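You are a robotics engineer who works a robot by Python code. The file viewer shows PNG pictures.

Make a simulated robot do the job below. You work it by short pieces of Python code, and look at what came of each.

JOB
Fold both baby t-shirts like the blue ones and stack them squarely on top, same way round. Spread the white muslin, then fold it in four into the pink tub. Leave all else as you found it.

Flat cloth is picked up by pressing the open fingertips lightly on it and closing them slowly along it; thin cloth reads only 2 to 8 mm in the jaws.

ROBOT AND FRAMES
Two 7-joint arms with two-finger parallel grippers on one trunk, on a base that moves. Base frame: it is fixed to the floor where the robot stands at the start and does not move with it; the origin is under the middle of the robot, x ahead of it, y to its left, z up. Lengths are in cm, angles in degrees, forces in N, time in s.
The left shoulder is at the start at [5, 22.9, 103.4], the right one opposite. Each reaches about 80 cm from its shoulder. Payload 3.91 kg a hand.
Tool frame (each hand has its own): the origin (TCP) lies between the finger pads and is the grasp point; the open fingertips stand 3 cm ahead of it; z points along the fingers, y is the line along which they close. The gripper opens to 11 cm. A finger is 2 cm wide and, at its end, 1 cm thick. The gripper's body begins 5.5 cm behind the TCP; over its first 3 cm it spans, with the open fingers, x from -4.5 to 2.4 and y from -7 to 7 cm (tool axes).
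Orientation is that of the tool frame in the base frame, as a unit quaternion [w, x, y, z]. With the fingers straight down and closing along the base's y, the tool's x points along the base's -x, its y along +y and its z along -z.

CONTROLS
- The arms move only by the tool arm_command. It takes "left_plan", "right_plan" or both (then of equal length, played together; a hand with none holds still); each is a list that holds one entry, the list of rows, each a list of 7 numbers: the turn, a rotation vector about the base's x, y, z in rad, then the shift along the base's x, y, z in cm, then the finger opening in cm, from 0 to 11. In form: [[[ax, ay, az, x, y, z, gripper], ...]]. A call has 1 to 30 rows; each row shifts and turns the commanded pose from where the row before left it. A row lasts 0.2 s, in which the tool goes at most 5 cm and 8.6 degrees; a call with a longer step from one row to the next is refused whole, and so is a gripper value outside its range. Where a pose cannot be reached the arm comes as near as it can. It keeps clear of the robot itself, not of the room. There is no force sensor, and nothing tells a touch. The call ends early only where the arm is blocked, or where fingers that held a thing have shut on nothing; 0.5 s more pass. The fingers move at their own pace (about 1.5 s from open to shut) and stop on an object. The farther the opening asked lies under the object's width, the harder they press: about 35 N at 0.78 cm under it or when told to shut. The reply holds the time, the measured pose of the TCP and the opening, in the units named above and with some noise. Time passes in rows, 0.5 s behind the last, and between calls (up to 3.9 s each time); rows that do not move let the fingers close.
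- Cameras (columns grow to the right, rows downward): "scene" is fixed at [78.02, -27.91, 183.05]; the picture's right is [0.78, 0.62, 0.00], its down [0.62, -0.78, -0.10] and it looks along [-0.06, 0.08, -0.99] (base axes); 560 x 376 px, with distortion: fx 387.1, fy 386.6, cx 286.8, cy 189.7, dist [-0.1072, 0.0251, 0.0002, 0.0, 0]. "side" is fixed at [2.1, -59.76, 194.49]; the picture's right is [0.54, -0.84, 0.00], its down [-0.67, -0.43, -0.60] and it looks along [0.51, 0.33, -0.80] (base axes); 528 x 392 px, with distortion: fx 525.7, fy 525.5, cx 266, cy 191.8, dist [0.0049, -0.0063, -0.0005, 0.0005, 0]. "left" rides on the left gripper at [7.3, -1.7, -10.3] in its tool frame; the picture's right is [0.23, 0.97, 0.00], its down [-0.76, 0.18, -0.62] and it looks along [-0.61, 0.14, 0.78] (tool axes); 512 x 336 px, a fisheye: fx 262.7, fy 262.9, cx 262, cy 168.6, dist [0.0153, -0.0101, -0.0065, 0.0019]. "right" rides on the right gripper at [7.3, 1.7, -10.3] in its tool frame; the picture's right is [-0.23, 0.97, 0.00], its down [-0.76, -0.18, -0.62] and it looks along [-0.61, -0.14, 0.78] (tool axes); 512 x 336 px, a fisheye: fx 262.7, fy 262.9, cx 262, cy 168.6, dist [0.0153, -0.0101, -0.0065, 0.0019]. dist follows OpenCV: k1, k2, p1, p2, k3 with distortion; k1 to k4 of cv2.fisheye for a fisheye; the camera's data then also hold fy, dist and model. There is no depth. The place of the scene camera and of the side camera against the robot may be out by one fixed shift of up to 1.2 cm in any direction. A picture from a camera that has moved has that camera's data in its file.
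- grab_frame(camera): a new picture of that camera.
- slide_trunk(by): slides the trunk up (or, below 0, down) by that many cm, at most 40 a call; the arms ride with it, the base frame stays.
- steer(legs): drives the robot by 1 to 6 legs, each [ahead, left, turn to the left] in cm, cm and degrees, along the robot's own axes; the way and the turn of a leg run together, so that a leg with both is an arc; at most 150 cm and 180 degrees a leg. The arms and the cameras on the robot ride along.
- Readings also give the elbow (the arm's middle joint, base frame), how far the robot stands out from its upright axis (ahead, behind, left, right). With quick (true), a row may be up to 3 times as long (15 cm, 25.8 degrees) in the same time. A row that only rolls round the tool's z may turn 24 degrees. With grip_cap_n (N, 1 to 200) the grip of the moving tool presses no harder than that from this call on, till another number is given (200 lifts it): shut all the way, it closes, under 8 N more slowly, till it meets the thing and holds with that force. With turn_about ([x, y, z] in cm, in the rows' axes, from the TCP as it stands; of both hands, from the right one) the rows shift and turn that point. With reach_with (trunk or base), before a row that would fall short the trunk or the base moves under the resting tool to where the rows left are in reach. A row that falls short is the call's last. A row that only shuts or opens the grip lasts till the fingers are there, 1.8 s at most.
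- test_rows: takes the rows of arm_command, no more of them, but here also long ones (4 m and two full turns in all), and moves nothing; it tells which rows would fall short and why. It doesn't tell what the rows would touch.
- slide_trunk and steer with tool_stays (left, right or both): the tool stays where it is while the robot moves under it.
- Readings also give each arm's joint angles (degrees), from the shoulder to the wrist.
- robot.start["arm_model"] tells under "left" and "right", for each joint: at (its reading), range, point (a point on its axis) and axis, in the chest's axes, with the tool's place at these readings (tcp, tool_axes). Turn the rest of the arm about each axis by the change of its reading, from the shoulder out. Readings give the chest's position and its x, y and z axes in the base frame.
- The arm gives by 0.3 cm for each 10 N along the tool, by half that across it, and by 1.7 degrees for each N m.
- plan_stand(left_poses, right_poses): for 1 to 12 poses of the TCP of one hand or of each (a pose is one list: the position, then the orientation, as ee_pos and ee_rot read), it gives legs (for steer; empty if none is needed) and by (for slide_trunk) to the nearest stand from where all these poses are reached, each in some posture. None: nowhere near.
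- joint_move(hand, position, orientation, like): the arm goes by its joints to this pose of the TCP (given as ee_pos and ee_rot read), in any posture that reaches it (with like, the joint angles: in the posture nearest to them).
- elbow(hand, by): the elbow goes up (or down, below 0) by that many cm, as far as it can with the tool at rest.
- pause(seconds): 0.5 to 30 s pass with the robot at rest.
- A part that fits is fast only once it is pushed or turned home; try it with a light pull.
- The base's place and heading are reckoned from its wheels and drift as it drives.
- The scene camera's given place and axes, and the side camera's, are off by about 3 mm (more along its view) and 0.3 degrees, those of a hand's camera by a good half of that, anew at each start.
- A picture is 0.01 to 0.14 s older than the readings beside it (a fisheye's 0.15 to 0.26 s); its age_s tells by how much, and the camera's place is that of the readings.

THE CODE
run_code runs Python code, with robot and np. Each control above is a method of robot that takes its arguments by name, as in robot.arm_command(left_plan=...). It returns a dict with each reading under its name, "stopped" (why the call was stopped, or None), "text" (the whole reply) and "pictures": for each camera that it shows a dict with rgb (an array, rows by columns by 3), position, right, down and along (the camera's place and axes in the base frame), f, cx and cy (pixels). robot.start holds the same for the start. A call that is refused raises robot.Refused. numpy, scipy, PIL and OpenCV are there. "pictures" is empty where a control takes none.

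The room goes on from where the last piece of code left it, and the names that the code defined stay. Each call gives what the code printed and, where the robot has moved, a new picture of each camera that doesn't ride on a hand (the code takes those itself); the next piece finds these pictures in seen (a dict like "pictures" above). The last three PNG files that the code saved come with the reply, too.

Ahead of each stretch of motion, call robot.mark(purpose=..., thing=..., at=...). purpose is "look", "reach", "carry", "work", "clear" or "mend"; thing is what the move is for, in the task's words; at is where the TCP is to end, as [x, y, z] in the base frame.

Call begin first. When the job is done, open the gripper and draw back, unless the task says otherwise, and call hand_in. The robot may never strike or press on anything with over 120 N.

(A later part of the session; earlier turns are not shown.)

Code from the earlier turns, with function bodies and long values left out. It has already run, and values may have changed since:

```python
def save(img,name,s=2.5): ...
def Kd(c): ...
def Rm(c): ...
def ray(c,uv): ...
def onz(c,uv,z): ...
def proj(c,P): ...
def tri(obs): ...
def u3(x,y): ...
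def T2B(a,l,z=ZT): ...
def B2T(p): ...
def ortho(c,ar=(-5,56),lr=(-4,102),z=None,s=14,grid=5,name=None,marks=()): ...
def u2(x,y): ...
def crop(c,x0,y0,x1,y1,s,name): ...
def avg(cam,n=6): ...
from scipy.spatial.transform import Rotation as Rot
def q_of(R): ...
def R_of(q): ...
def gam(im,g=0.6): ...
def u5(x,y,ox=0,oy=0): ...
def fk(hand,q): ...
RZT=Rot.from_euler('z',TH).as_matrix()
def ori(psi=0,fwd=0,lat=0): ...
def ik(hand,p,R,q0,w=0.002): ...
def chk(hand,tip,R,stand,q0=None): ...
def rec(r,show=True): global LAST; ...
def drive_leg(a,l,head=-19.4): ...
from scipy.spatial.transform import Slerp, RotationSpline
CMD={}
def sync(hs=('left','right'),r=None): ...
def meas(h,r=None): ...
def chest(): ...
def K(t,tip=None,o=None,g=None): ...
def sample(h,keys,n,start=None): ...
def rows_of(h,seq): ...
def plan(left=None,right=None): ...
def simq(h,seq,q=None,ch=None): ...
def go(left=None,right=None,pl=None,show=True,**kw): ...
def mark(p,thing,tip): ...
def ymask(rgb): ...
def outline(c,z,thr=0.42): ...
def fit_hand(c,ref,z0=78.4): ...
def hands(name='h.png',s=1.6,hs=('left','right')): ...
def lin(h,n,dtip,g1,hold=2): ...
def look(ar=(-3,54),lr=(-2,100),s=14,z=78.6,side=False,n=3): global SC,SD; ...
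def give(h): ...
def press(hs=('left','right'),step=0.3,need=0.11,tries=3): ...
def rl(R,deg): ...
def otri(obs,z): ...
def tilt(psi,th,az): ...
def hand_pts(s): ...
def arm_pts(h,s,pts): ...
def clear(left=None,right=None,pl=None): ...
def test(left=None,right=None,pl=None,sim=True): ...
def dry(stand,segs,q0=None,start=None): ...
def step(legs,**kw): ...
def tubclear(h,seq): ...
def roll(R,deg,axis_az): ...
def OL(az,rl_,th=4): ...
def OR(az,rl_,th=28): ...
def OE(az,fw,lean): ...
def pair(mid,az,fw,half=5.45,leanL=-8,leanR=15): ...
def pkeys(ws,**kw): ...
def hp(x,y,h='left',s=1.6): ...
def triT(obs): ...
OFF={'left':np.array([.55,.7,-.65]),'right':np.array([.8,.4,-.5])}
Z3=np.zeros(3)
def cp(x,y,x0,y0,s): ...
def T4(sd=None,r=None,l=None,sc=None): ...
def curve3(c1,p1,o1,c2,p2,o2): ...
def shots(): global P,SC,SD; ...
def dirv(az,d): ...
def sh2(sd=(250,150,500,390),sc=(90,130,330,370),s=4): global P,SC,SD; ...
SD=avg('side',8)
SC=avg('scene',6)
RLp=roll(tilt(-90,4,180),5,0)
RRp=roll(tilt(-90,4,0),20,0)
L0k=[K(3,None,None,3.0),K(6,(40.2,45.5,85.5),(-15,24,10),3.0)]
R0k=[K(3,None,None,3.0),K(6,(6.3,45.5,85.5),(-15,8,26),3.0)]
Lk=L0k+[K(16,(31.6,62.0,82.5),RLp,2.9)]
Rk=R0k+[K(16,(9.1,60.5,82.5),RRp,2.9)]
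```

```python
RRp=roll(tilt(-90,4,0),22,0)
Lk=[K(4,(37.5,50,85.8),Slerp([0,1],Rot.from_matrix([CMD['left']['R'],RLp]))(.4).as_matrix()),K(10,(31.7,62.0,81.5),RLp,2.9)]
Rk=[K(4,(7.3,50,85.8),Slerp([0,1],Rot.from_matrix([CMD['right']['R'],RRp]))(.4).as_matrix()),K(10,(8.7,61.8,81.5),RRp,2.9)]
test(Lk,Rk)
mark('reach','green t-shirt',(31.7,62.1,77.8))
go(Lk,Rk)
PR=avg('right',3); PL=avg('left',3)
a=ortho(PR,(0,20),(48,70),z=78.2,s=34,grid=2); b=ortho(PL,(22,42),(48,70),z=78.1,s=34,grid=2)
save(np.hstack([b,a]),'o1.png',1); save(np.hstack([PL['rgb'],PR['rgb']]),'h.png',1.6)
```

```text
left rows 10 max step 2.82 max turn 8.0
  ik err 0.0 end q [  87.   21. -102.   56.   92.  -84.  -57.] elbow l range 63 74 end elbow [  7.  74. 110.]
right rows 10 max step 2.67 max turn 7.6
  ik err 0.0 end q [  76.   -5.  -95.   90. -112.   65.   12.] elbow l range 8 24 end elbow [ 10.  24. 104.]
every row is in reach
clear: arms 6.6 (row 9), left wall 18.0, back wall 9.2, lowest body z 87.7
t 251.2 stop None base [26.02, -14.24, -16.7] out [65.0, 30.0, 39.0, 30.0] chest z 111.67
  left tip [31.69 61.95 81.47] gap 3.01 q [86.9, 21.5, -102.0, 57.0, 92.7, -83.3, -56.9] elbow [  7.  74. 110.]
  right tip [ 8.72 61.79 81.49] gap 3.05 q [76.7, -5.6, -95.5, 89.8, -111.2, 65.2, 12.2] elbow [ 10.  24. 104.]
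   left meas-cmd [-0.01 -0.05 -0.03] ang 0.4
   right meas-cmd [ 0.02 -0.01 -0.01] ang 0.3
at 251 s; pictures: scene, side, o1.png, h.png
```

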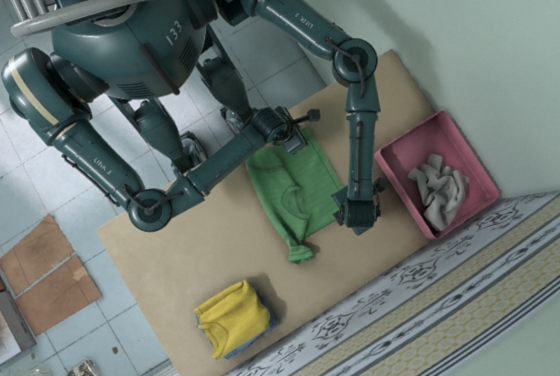

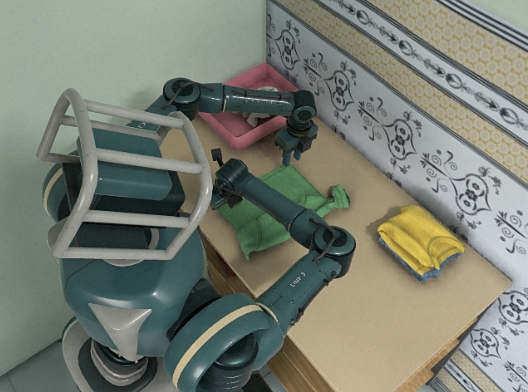

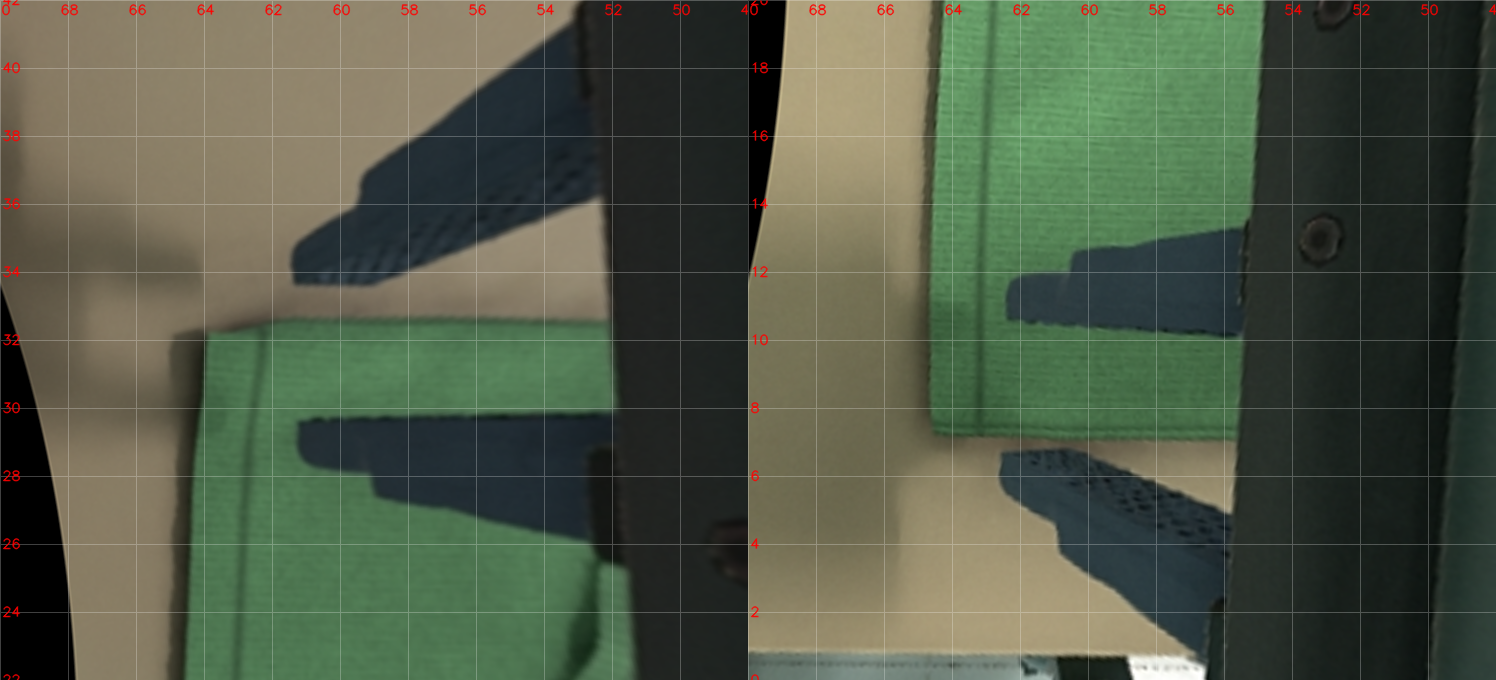

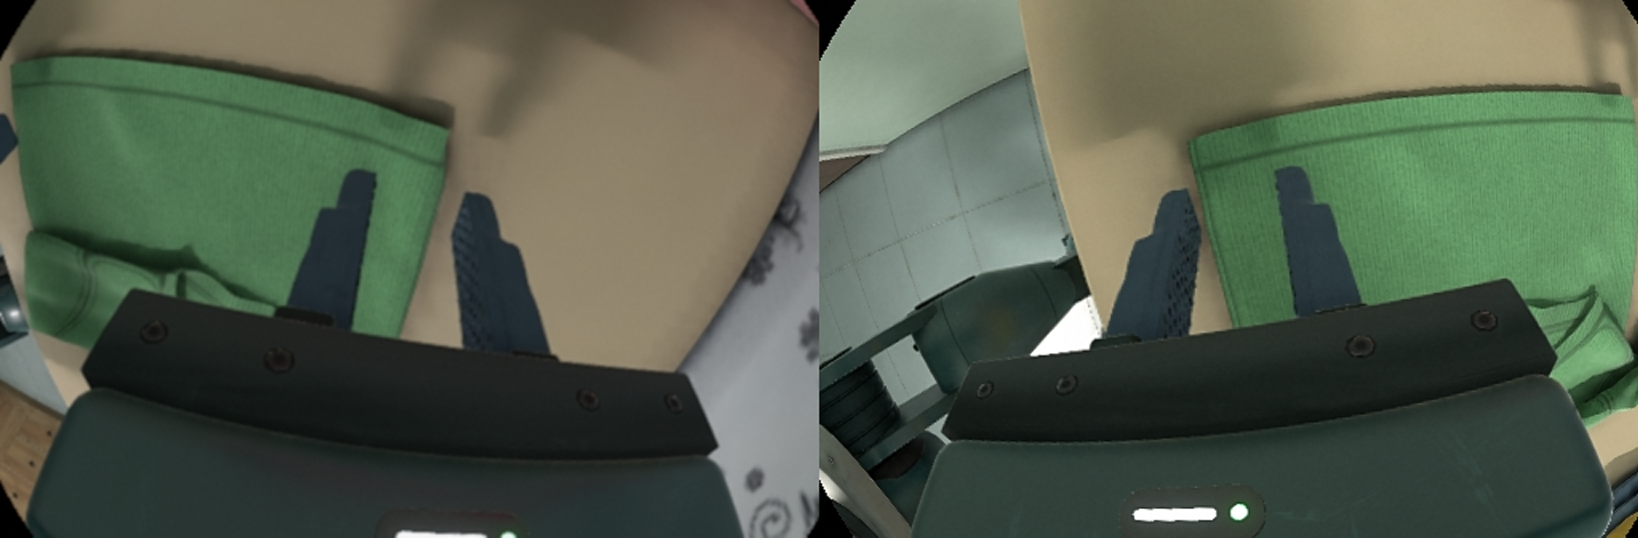

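```python
go([K(5,(31.55,62.3,77.7),RLp,3.0)],[K(5,(8.2,62.8,78.1),RRp,3.0)]); press(step=0.2)
P=hands('h.png')
```

```text
t 252.6 stop None base [26.02, -14.23, -16.7] out [65.0, 30.0, 39.0, 30.0] chest z 111.69
  left tip [31.62 62.22 77.78] gap 3.01 q [83.0, 20.5, -102.2, 54.3, 90.8, -80.1, -57.7] elbow [  7.  74. 108.]
  right tip [ 8.23 62.82 78.27] gap 3.02 q [73.5, -7.7, -98.3, 86.0, -114.1, 62.3, 11.9] elbow [  9.  25. 103.]
   left meas-cmd [ 0.07 -0.08  0.08] ang 0.3
   right meas-cmd [0.03 0.02 0.17] ang 0.1
{'left': (0.26, array([31.62, 62.21, 77.76])), 'right': (0.17, array([ 8.23, 62.82, 78.27]))}
at 253 s; pictures: scene, side, h.png
```

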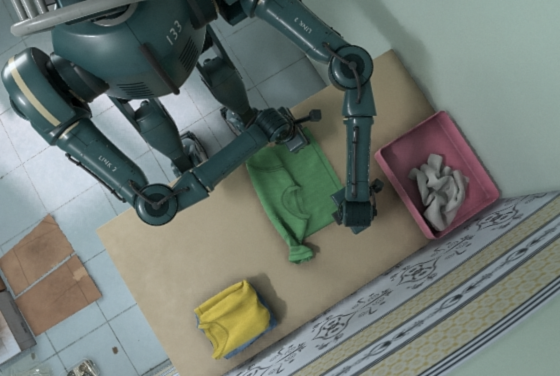

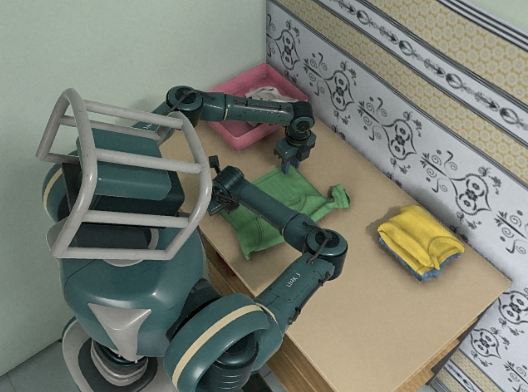

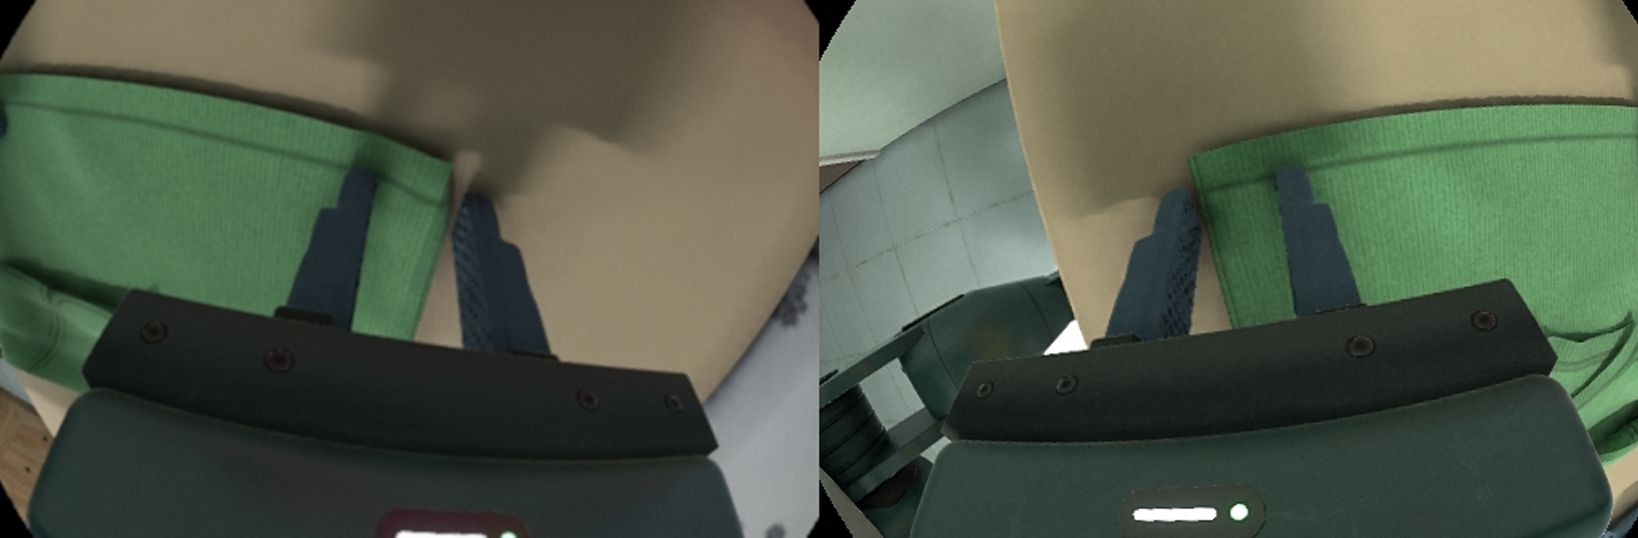

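```python
go(pl={'left':lin('left',6,dirv(180,1.35),0),'right':lin('right',6,dirv(0,1.35),0)})
P=hands('h.png')
```

```text
t 254.7 stop None base [26.02, -14.23, -16.7] out [63.0, 30.0, 40.0, 30.0] chest z 111.56
  left tip [30.31 62.17 77.8 ] gap 0.39 q [84.3, 23.0, -104.2, 59.9, 91.9, -79.0, -54.9] elbow [  7.  75. 108.]
  right tip [ 9.44 62.91 78.33] gap 0.39 q [73.7, -7.6, -97.7, 84.1, -112.9, 61.8, 9.4] elbow [  9.  25. 103.]
   left meas-cmd [ 0.11 -0.13  0.3 ] ang 0.4
   right meas-cmd [-0.11  0.11  0.23] ang 0.2
at 255 s; pictures: scene, side, h.png
```

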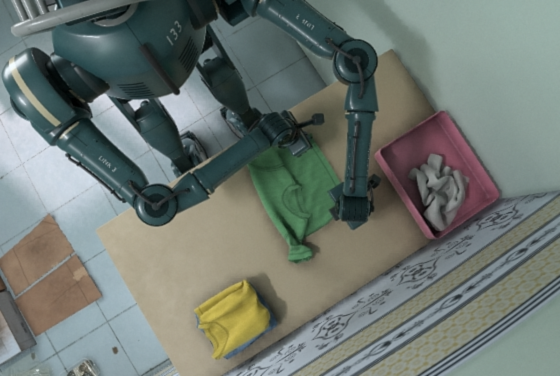

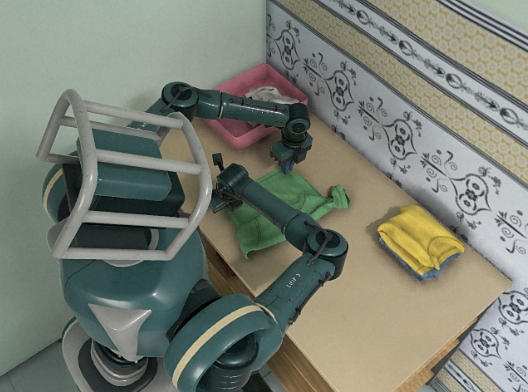

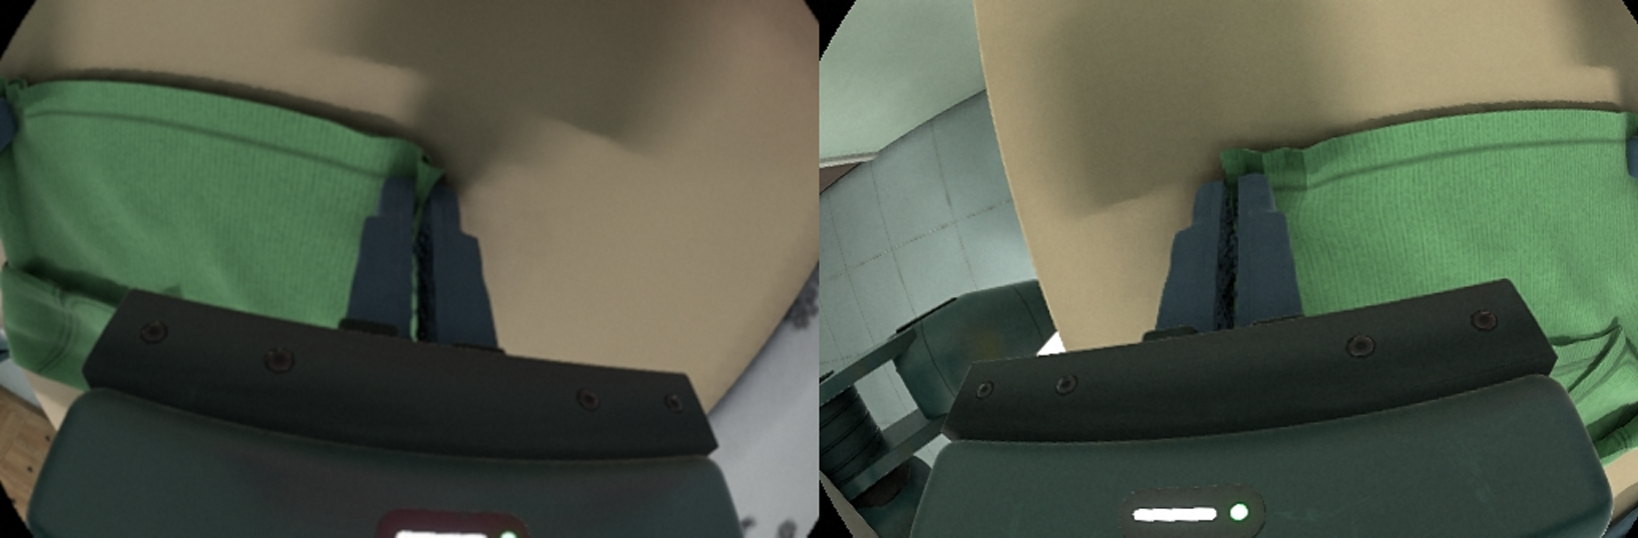

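```python
Lk=[K(3,(30.4,60.5,83),(-90,0,7)),K(10,(31,50,98),(-90,12,12)),K(16,(31.5,40,111),(-90,24,12)),K(19,(31.6,36.5,116),(-90,28,10))]
Rk=[K(3,(9.5,60.8,83.2),(-90,4,25)),K(10,(10.1,50,98),(-90,4,36)),K(16,(10.6,40,111),(-90,4,45)),K(19,(10.7,36.5,116),(-90,4,48))]
test(Lk,Rk)
```

```text
left rows 19 max step 2.85 max turn 2.0
  ik err 0.0 end q [121. -11. -93.  46.  90. -96. -37.] elbow l range 57 75 end elbow [  4.  57. 127.]
right rows 19 max step 2.88 max turn 1.6
  ik err 0.0 end q [ 92.  49. -52. 117. -62.  76. -10.] elbow l range -4 24 end elbow [  3.  -4. 114.]
every row is in reach
clear: arms 2.4 (row 18), left wall 16.7, back wall 13.8, lowest body z 85.8
at 255 s; pictures: scene, side
```

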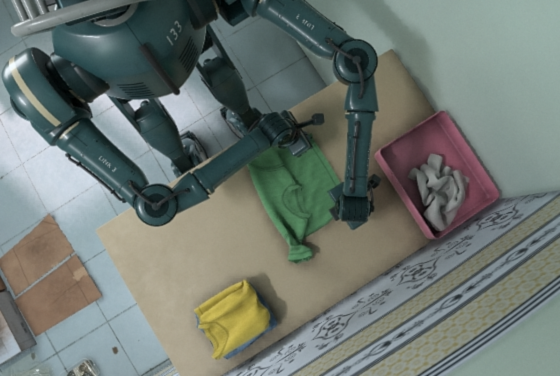

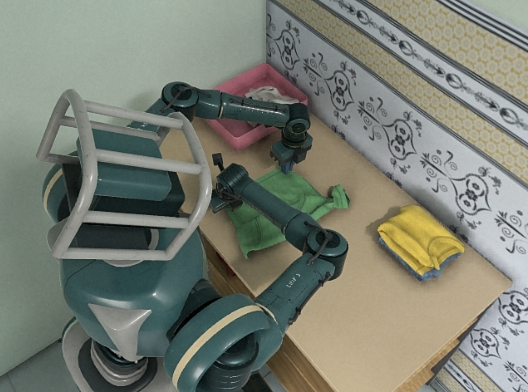

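```python
mark('work','green t-shirt',(31.6,36.5,116))
go(Lk,Rk)
sh2(sd=(220,100,460,340),sc=(120,80,380,340),s=4)
```

```text
t 259.0 stop None base [26.02, -14.23, -16.7] out [58.0, 30.0, 30.0, 52.0] chest z 111.6
  left tip [ 31.58  36.39 116.01] gap 0.36 q [120.0, -10.9, -90.8, 46.9, 87.8, -96.4, -36.9] elbow [  5.  57. 127.]
  right tip [ 10.77  36.53 116.01] gap 0.37 q [92.5, 48.7, -52.9, 117.5, -61.9, 75.2, -10.2] elbow [  3.  -4. 114.]
   left meas-cmd [-0.02 -0.11  0.01] ang 0.3
   right meas-cmd [0.07 0.03 0.01] ang 0.2
at 259 s; pictures: scene, side, h.png, c2.png, c1.png
```

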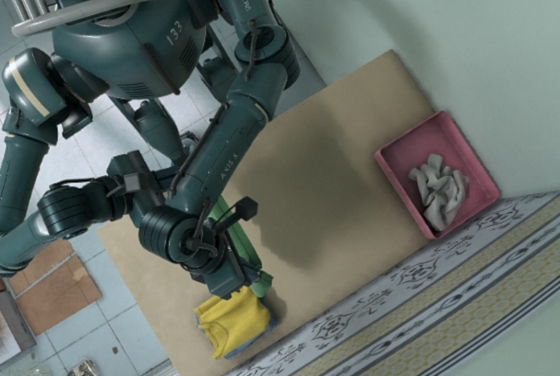

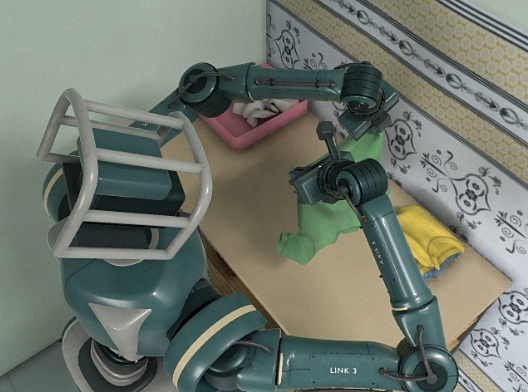

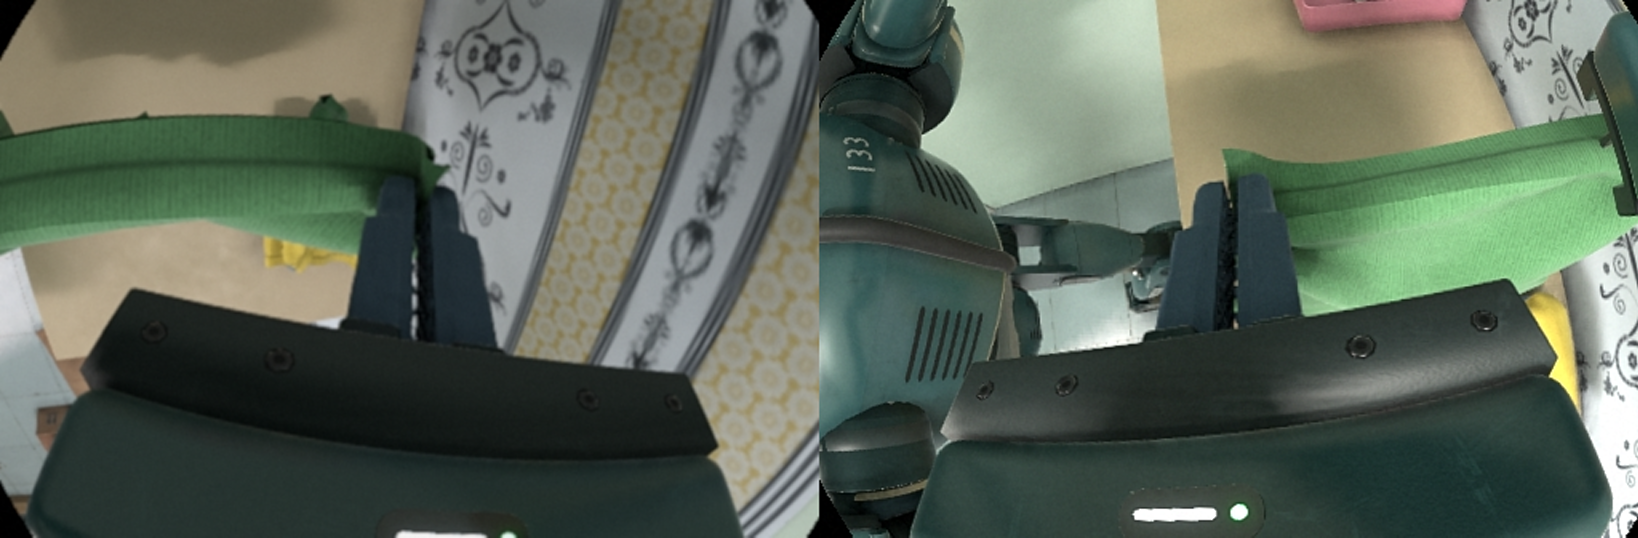

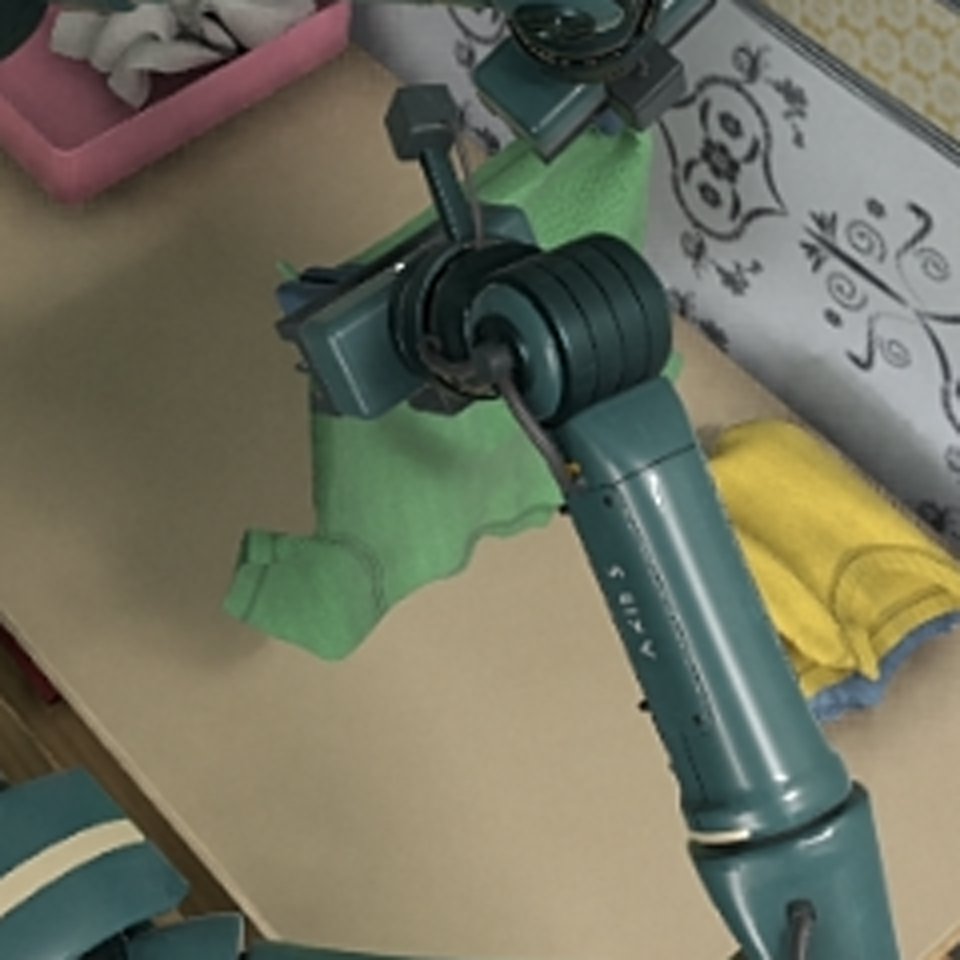

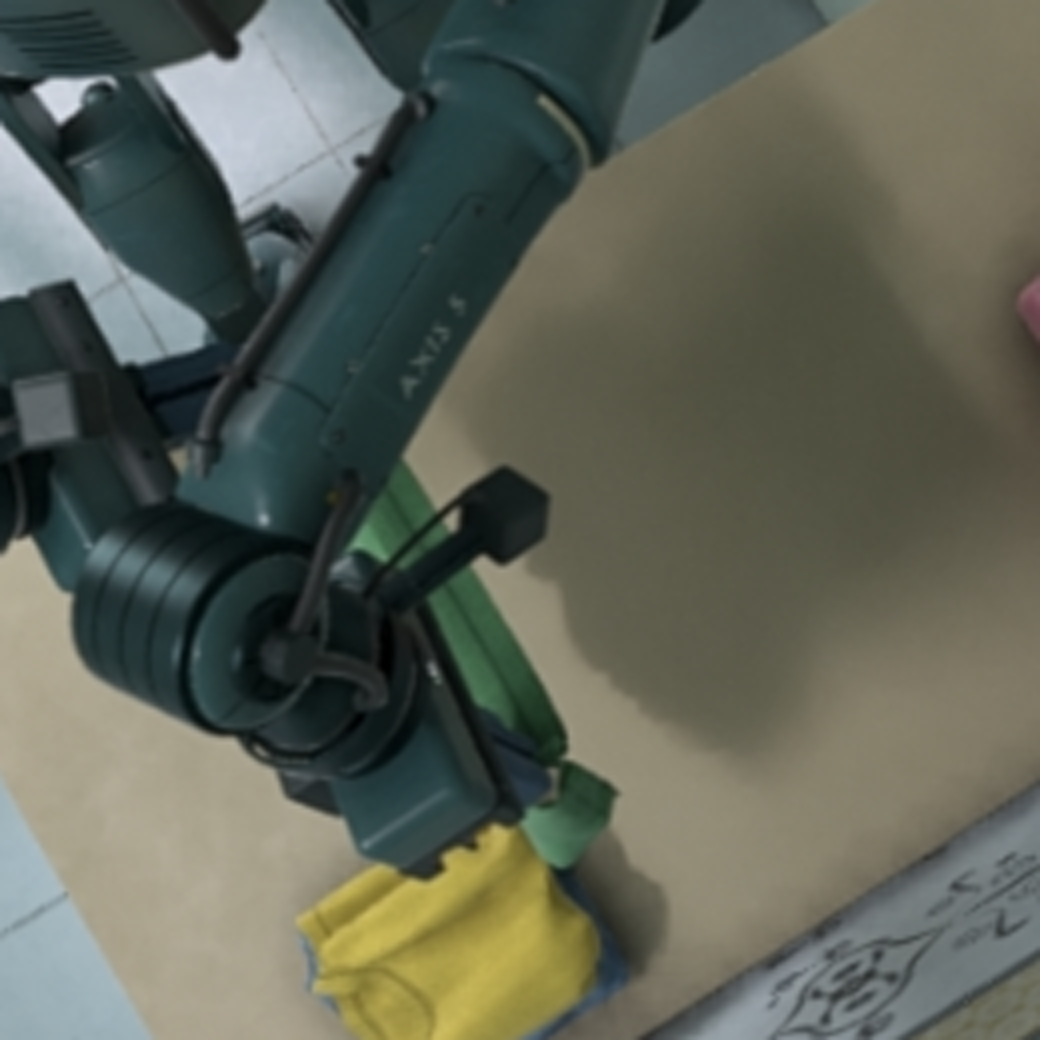

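```python
print('far cuff',triT([(SC,cp(618,795,120,80,4),Z3),(P['left'],hp(328,98),OFF['left'])]))
print('far sleeve bend',triT([(SC,cp(565,866,120,80,4),Z3),(SD,cp(683,362,220,100,4),Z3)]))
def onl(c,uv,l):
    v=RZT.T@ray(c,uv)[0]; o=B2T(c['position']); return (o+v*(l-o[1])/v[1]).round(1)
for uv in [(335,660),(465,570),(545,522),(500,530),(315,535),(225,605),(245,535)]: print(uv,onl(SD,cp(*uv,220,100,4),34.0),onl(SD,cp(*uv,220,100,4),38.0))
SC=avg('scene',6); save(gam(crop(SC,225,250,295,320,12,'c1.png')),'c1.png',1); save(gam(crop(P['left'],150,30,260,110,9,'c2.png')),'c2.png',1)
```

```text
far cuff (array([35.6, 35.8, 92.2]), [0.37, 0.37])
far sleeve bend (array([37.5, 31.6, 93.9]), [0.15, 0.15])
(335, 660) [13.3 34.  80.7] [17.4 38.  70.5]
(465, 570) [24.1 34.  80.4] [29.3 38.  70.1]
(545, 522) [31.4 34.  79.1] [37.2 38.  68.7]
(500, 530) [26.8 34.  82.5] [32.2 38.  72.4]
(315, 535) [10.6 34.  97.5] [14.5 38.  88.8]
(225, 605) [ 4.3 34.  96.6] [ 7.7 38.  87.8]
(245, 535) [  5.5  34.  102.4] [ 9.  38.  94.1]
at 263 s; pictures: c1.png, c2.png
```

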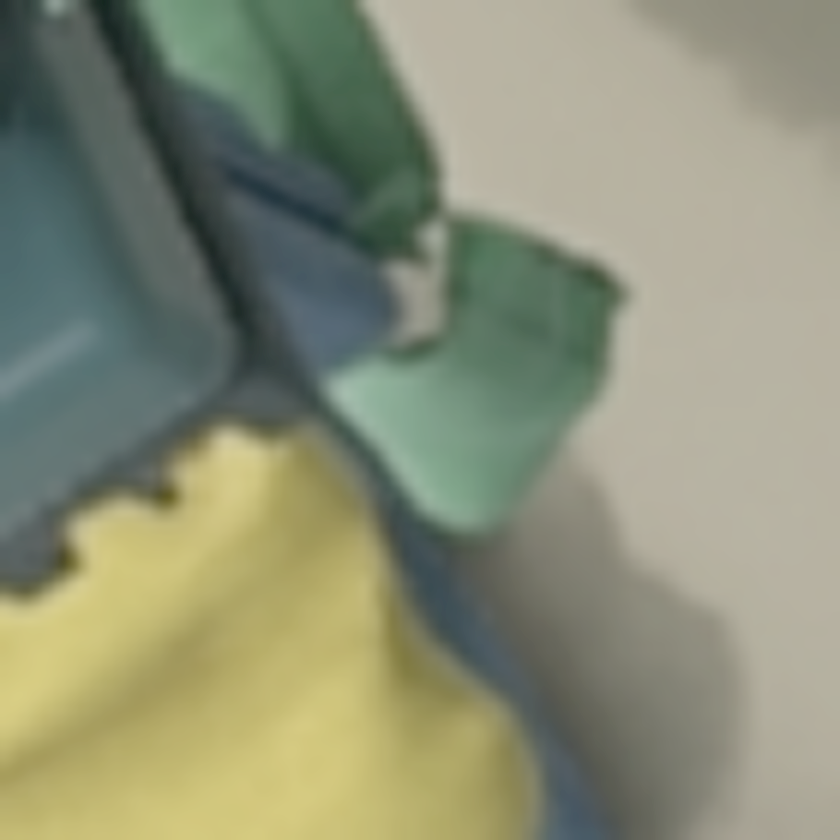

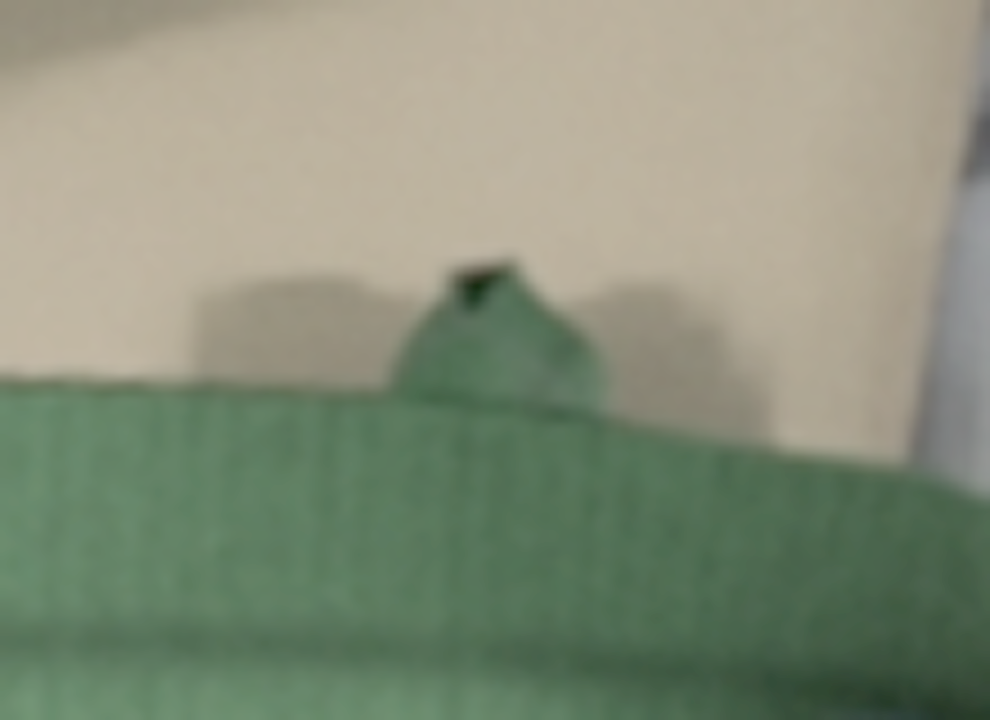

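```python
Lk=[K(3,(32.0,37.6,111.5),(-90,25,10)),K(6,(32.2,42.5,105),(-90,20,12)),K(12,(32.3,55,91),(-90,10,14)),K(17,(32.3,65,81.5),(-90,2,10)),K(19,(32.3,67.3,79.2),(-90,0,8))]
Rk=[K(3,(11.1,37.6,111.5),(-90,4,47)),K(6,(11.3,42.5,105),(-90,4,44)),K(12,(11.4,55,91),(-90,4,38)),K(17,(11.4,65.2,81.8),(-90,4,33)),K(19,(11.4,67.6,79.7),(-90,4,31))]
test(Lk,Rk); print(tubclear('left',plan(Lk,Rk)['left']))
```

```text
left rows 19 max step 3.21 max turn 1.8
  ik err 0.0 end q [  86.   27. -104.   59.   88.  -78.  -59.] elbow l range 57 77 end elbow [  6.  77. 109.]
right rows 19 max step 3.24 max turn 1.0
  ik err 0.0 end q [  69.  -10.  -92.   76. -114.   56.    1.] elbow l range -4 26 end elbow [  8.  26. 101.]
every row is in reach
clear: arms 2.5 (row 0), left wall 15.3, back wall 12.4, lowest body z 84.8
6.0
at 263 s; pictures: scene, side
```

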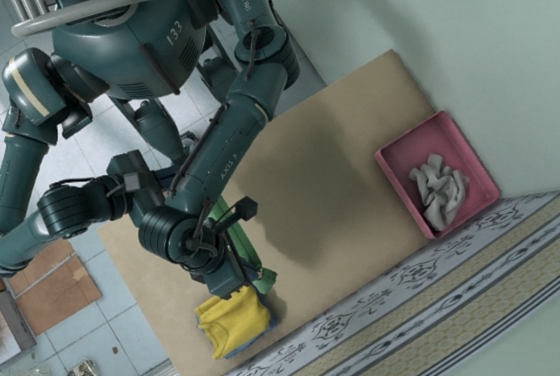

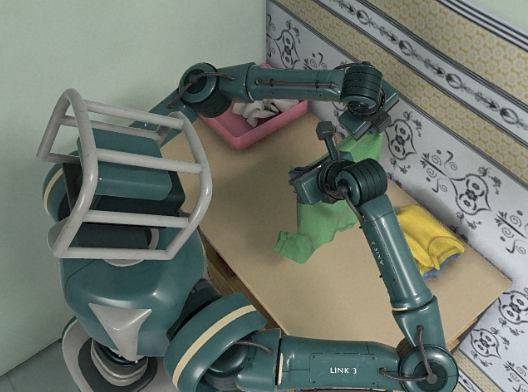

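```python
mark('carry','green t-shirt',(32.3,67.3,79.2))
go(Lk,Rk)
look(ar=(-3,50),lr=(22,80),s=18,z=79,side=True); P=hands('h.png')
```

```text
t 267.4 stop None base [26.02, -14.23, -16.7] out [65.0, 30.0, 42.0, 30.0] chest z 111.59
  left tip [32.36 67.22 79.21] gap 0.36 q [86.7, 26.6, -106.1, 59.6, 89.2, -77.2, -58.4] elbow [  6.  77. 109.]
  right tip [11.37 67.68 79.64] gap 0.37 q [69.6, -10.4, -92.6, 76.1, -114.2, 55.2, 2.1] elbow [  8.  26. 101.]
   left meas-cmd [ 0.06 -0.08  0.01] ang 0.3
   right meas-cmd [-0.03  0.08 -0.06] ang 0.5
at 267 s; pictures: scene, side, o1.png, o2.png, h.png
```

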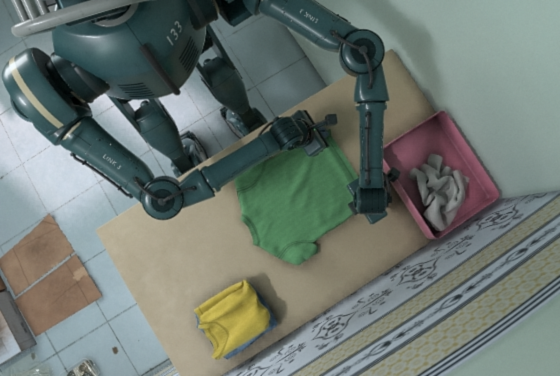

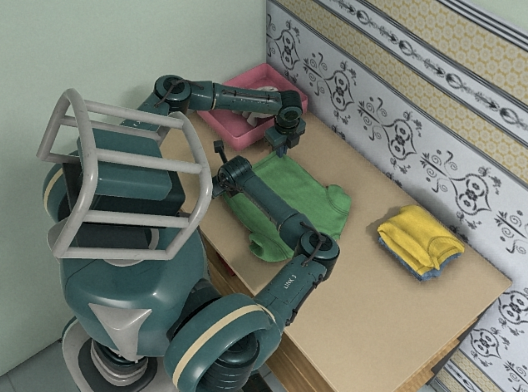

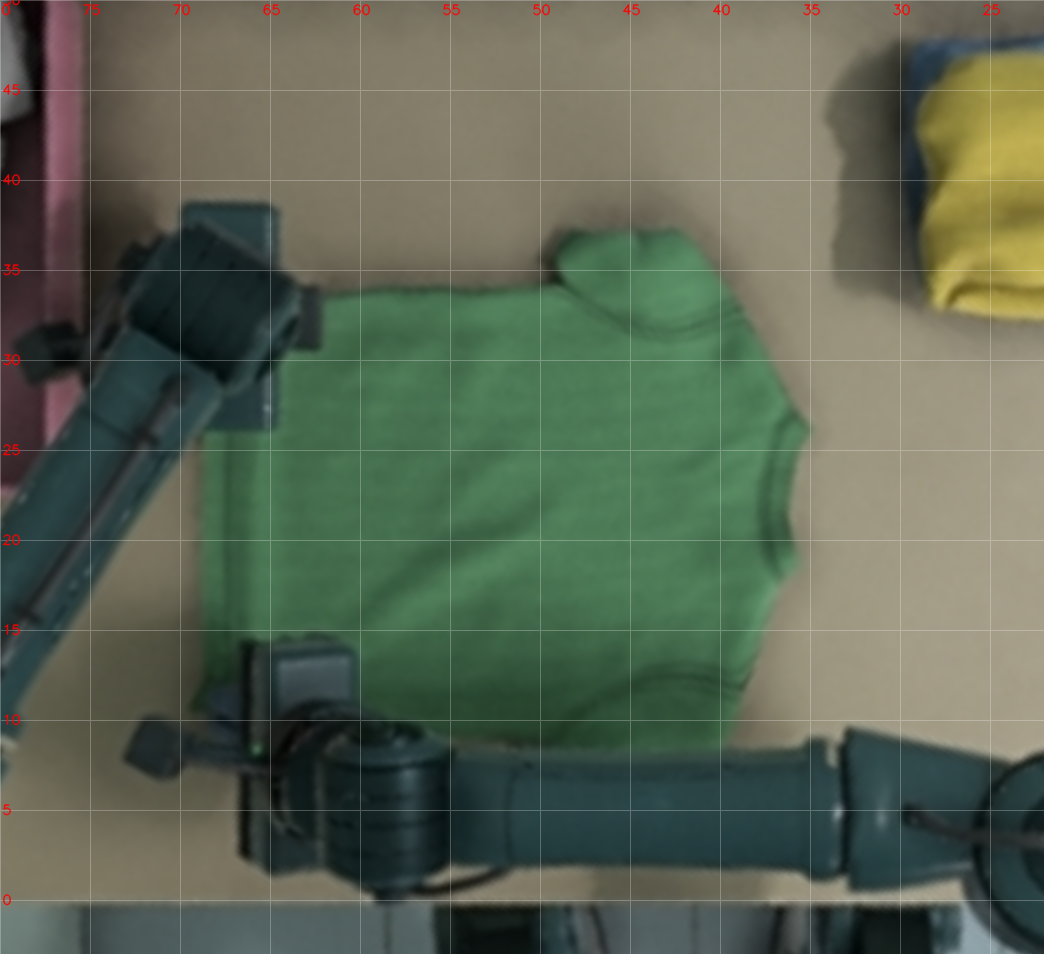

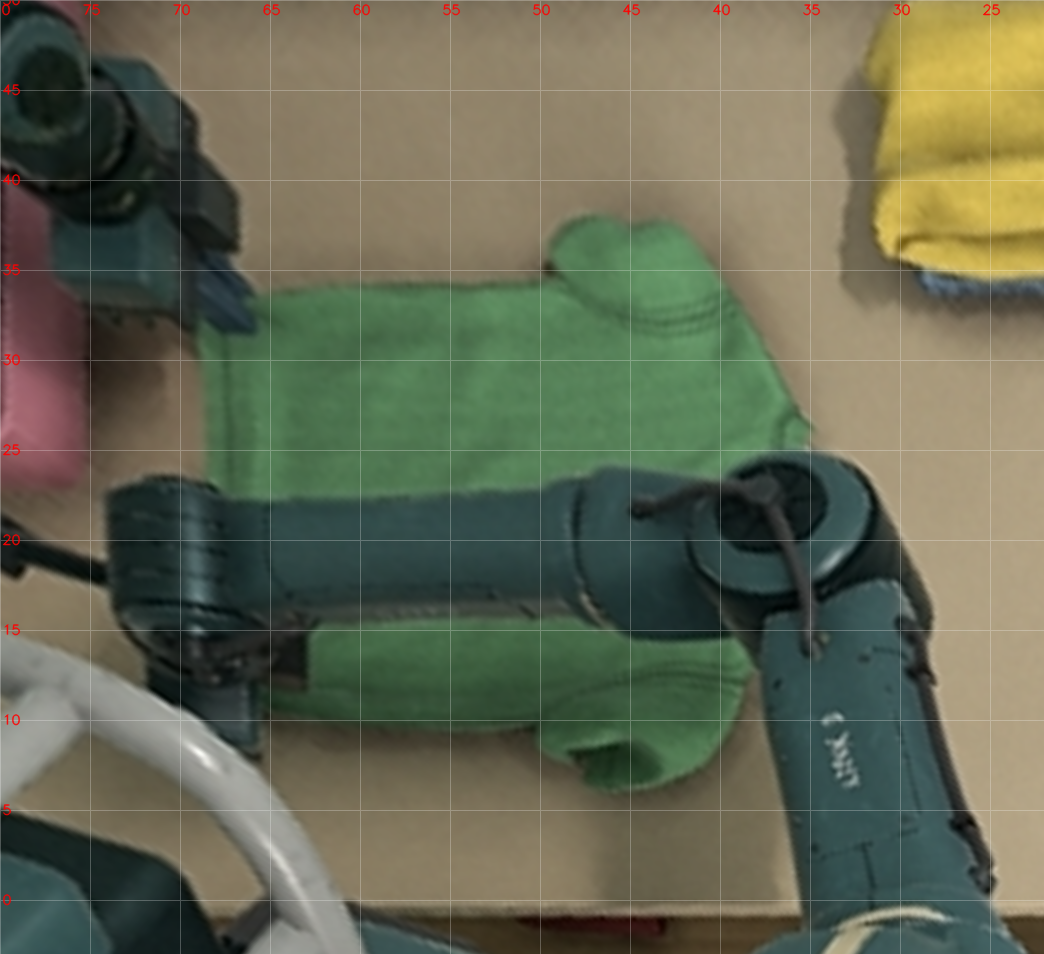

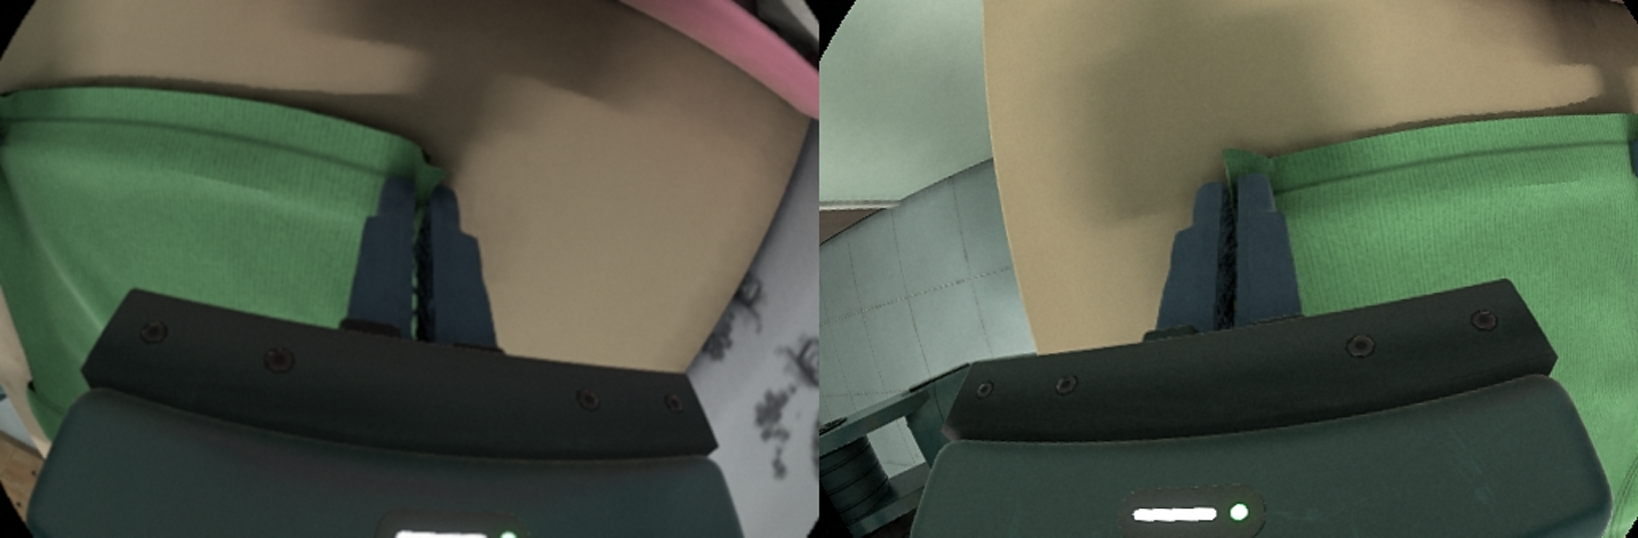

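```python
RLs=tilt(-140,2,130); RRs=tilt(-35,4,55)
def mixR(A,B,u): return Slerp([0,1],Rot.from_matrix([A,B]))(u).as_matrix()
cl,cr=CMD['left']['R'],CMD['right']['R']
Lk=[K(3,(32.6,67.3,79.4),None,2.6),K(6,(33,65,84),mixR(cl,RLs,.15),3.0),K(11,(33,50,85.5),mixR(cl,RLs,.65)),K(15,(33.0,40.6,82),RLs,3.0)]
Rk=[K(3,(11.1,67.6,79.9),None,2.6),K(6,(11,65,84.5),mixR(cr,RRs,.15),3.0),K(11,(12.5,50,85.5),mixR(cr,RRs,.65)),K(15,(13.6,39.6,82),RRs,3.0)]
test(Lk,Rk)
```

```text
left rows 15 max step 3.53 max turn 5.0
  ik err 0.0 end q [  84.  -13. -100.   26.   95.  -83. -104.] elbow l range 56 77 end elbow [  8.  56. 108.]
right rows 15 max step 3.41 max turn 6.2
  ik err 0.0 end q [  85.   23.  -98.  108. -100.   78.  -56.] elbow l range 9 26 end elbow [ 10.   9. 109.]
every row is in reach
clear: arms 2.7 (row 14), left wall 15.5, back wall 11.2, lowest body z 84.8
at 267 s; pictures: scene, side
```

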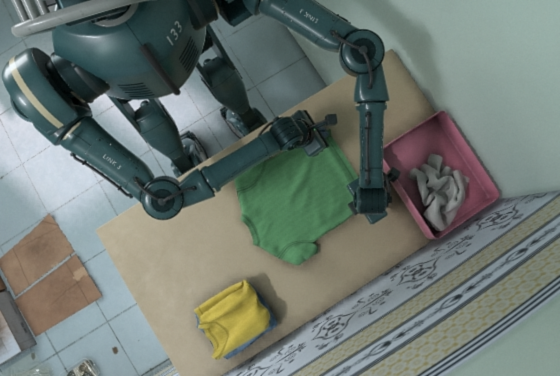

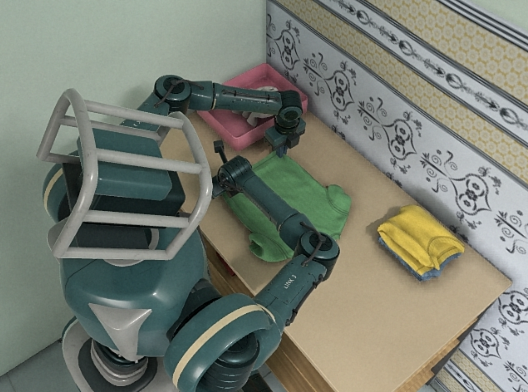

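```python
mark('mend','green t-shirt',(33.0,40.6,77.9))
go(Lk,Rk)
PR=avg('right',3); PL=avg('left',3)
a=ortho(PR,(2,24),(30,52),z=78.4,s=34,grid=2); b=ortho(PL,(22,44),(30,52),z=78.3,s=34,grid=2)
save(np.hstack([b,a]),'o1.png',1); save(np.hstack([PL['rgb'],PR['rgb']]),'h.png',1.6)
SD=avg('side',3); ortho(SD,(-3,50),(22,80),z=79,s=18,name='o2.png')
```

```text
t 270.9 stop None base [26.02, -14.23, -16.7] out [66.0, 30.0, 30.0, 38.0] chest z 111.61
  left tip [33.   40.51 81.98] gap 3.02 q [83.6, -13.2, -97.2, 24.9, 92.0, -83.9, -104.2] elbow [  8.  56. 108.]
  right tip [13.6  39.62 81.96] gap 2.86 q [84.7, 22.7, -98.4, 107.7, -100.0, 78.1, -56.0] elbow [ 10.   9. 109.]
   left meas-cmd [ 0.   -0.09 -0.02] ang 0.0
   right meas-cmd [ 0.    0.02 -0.04] ang 0.2
at 271 s; pictures: scene, side, o1.png, h.png, o2.png
```

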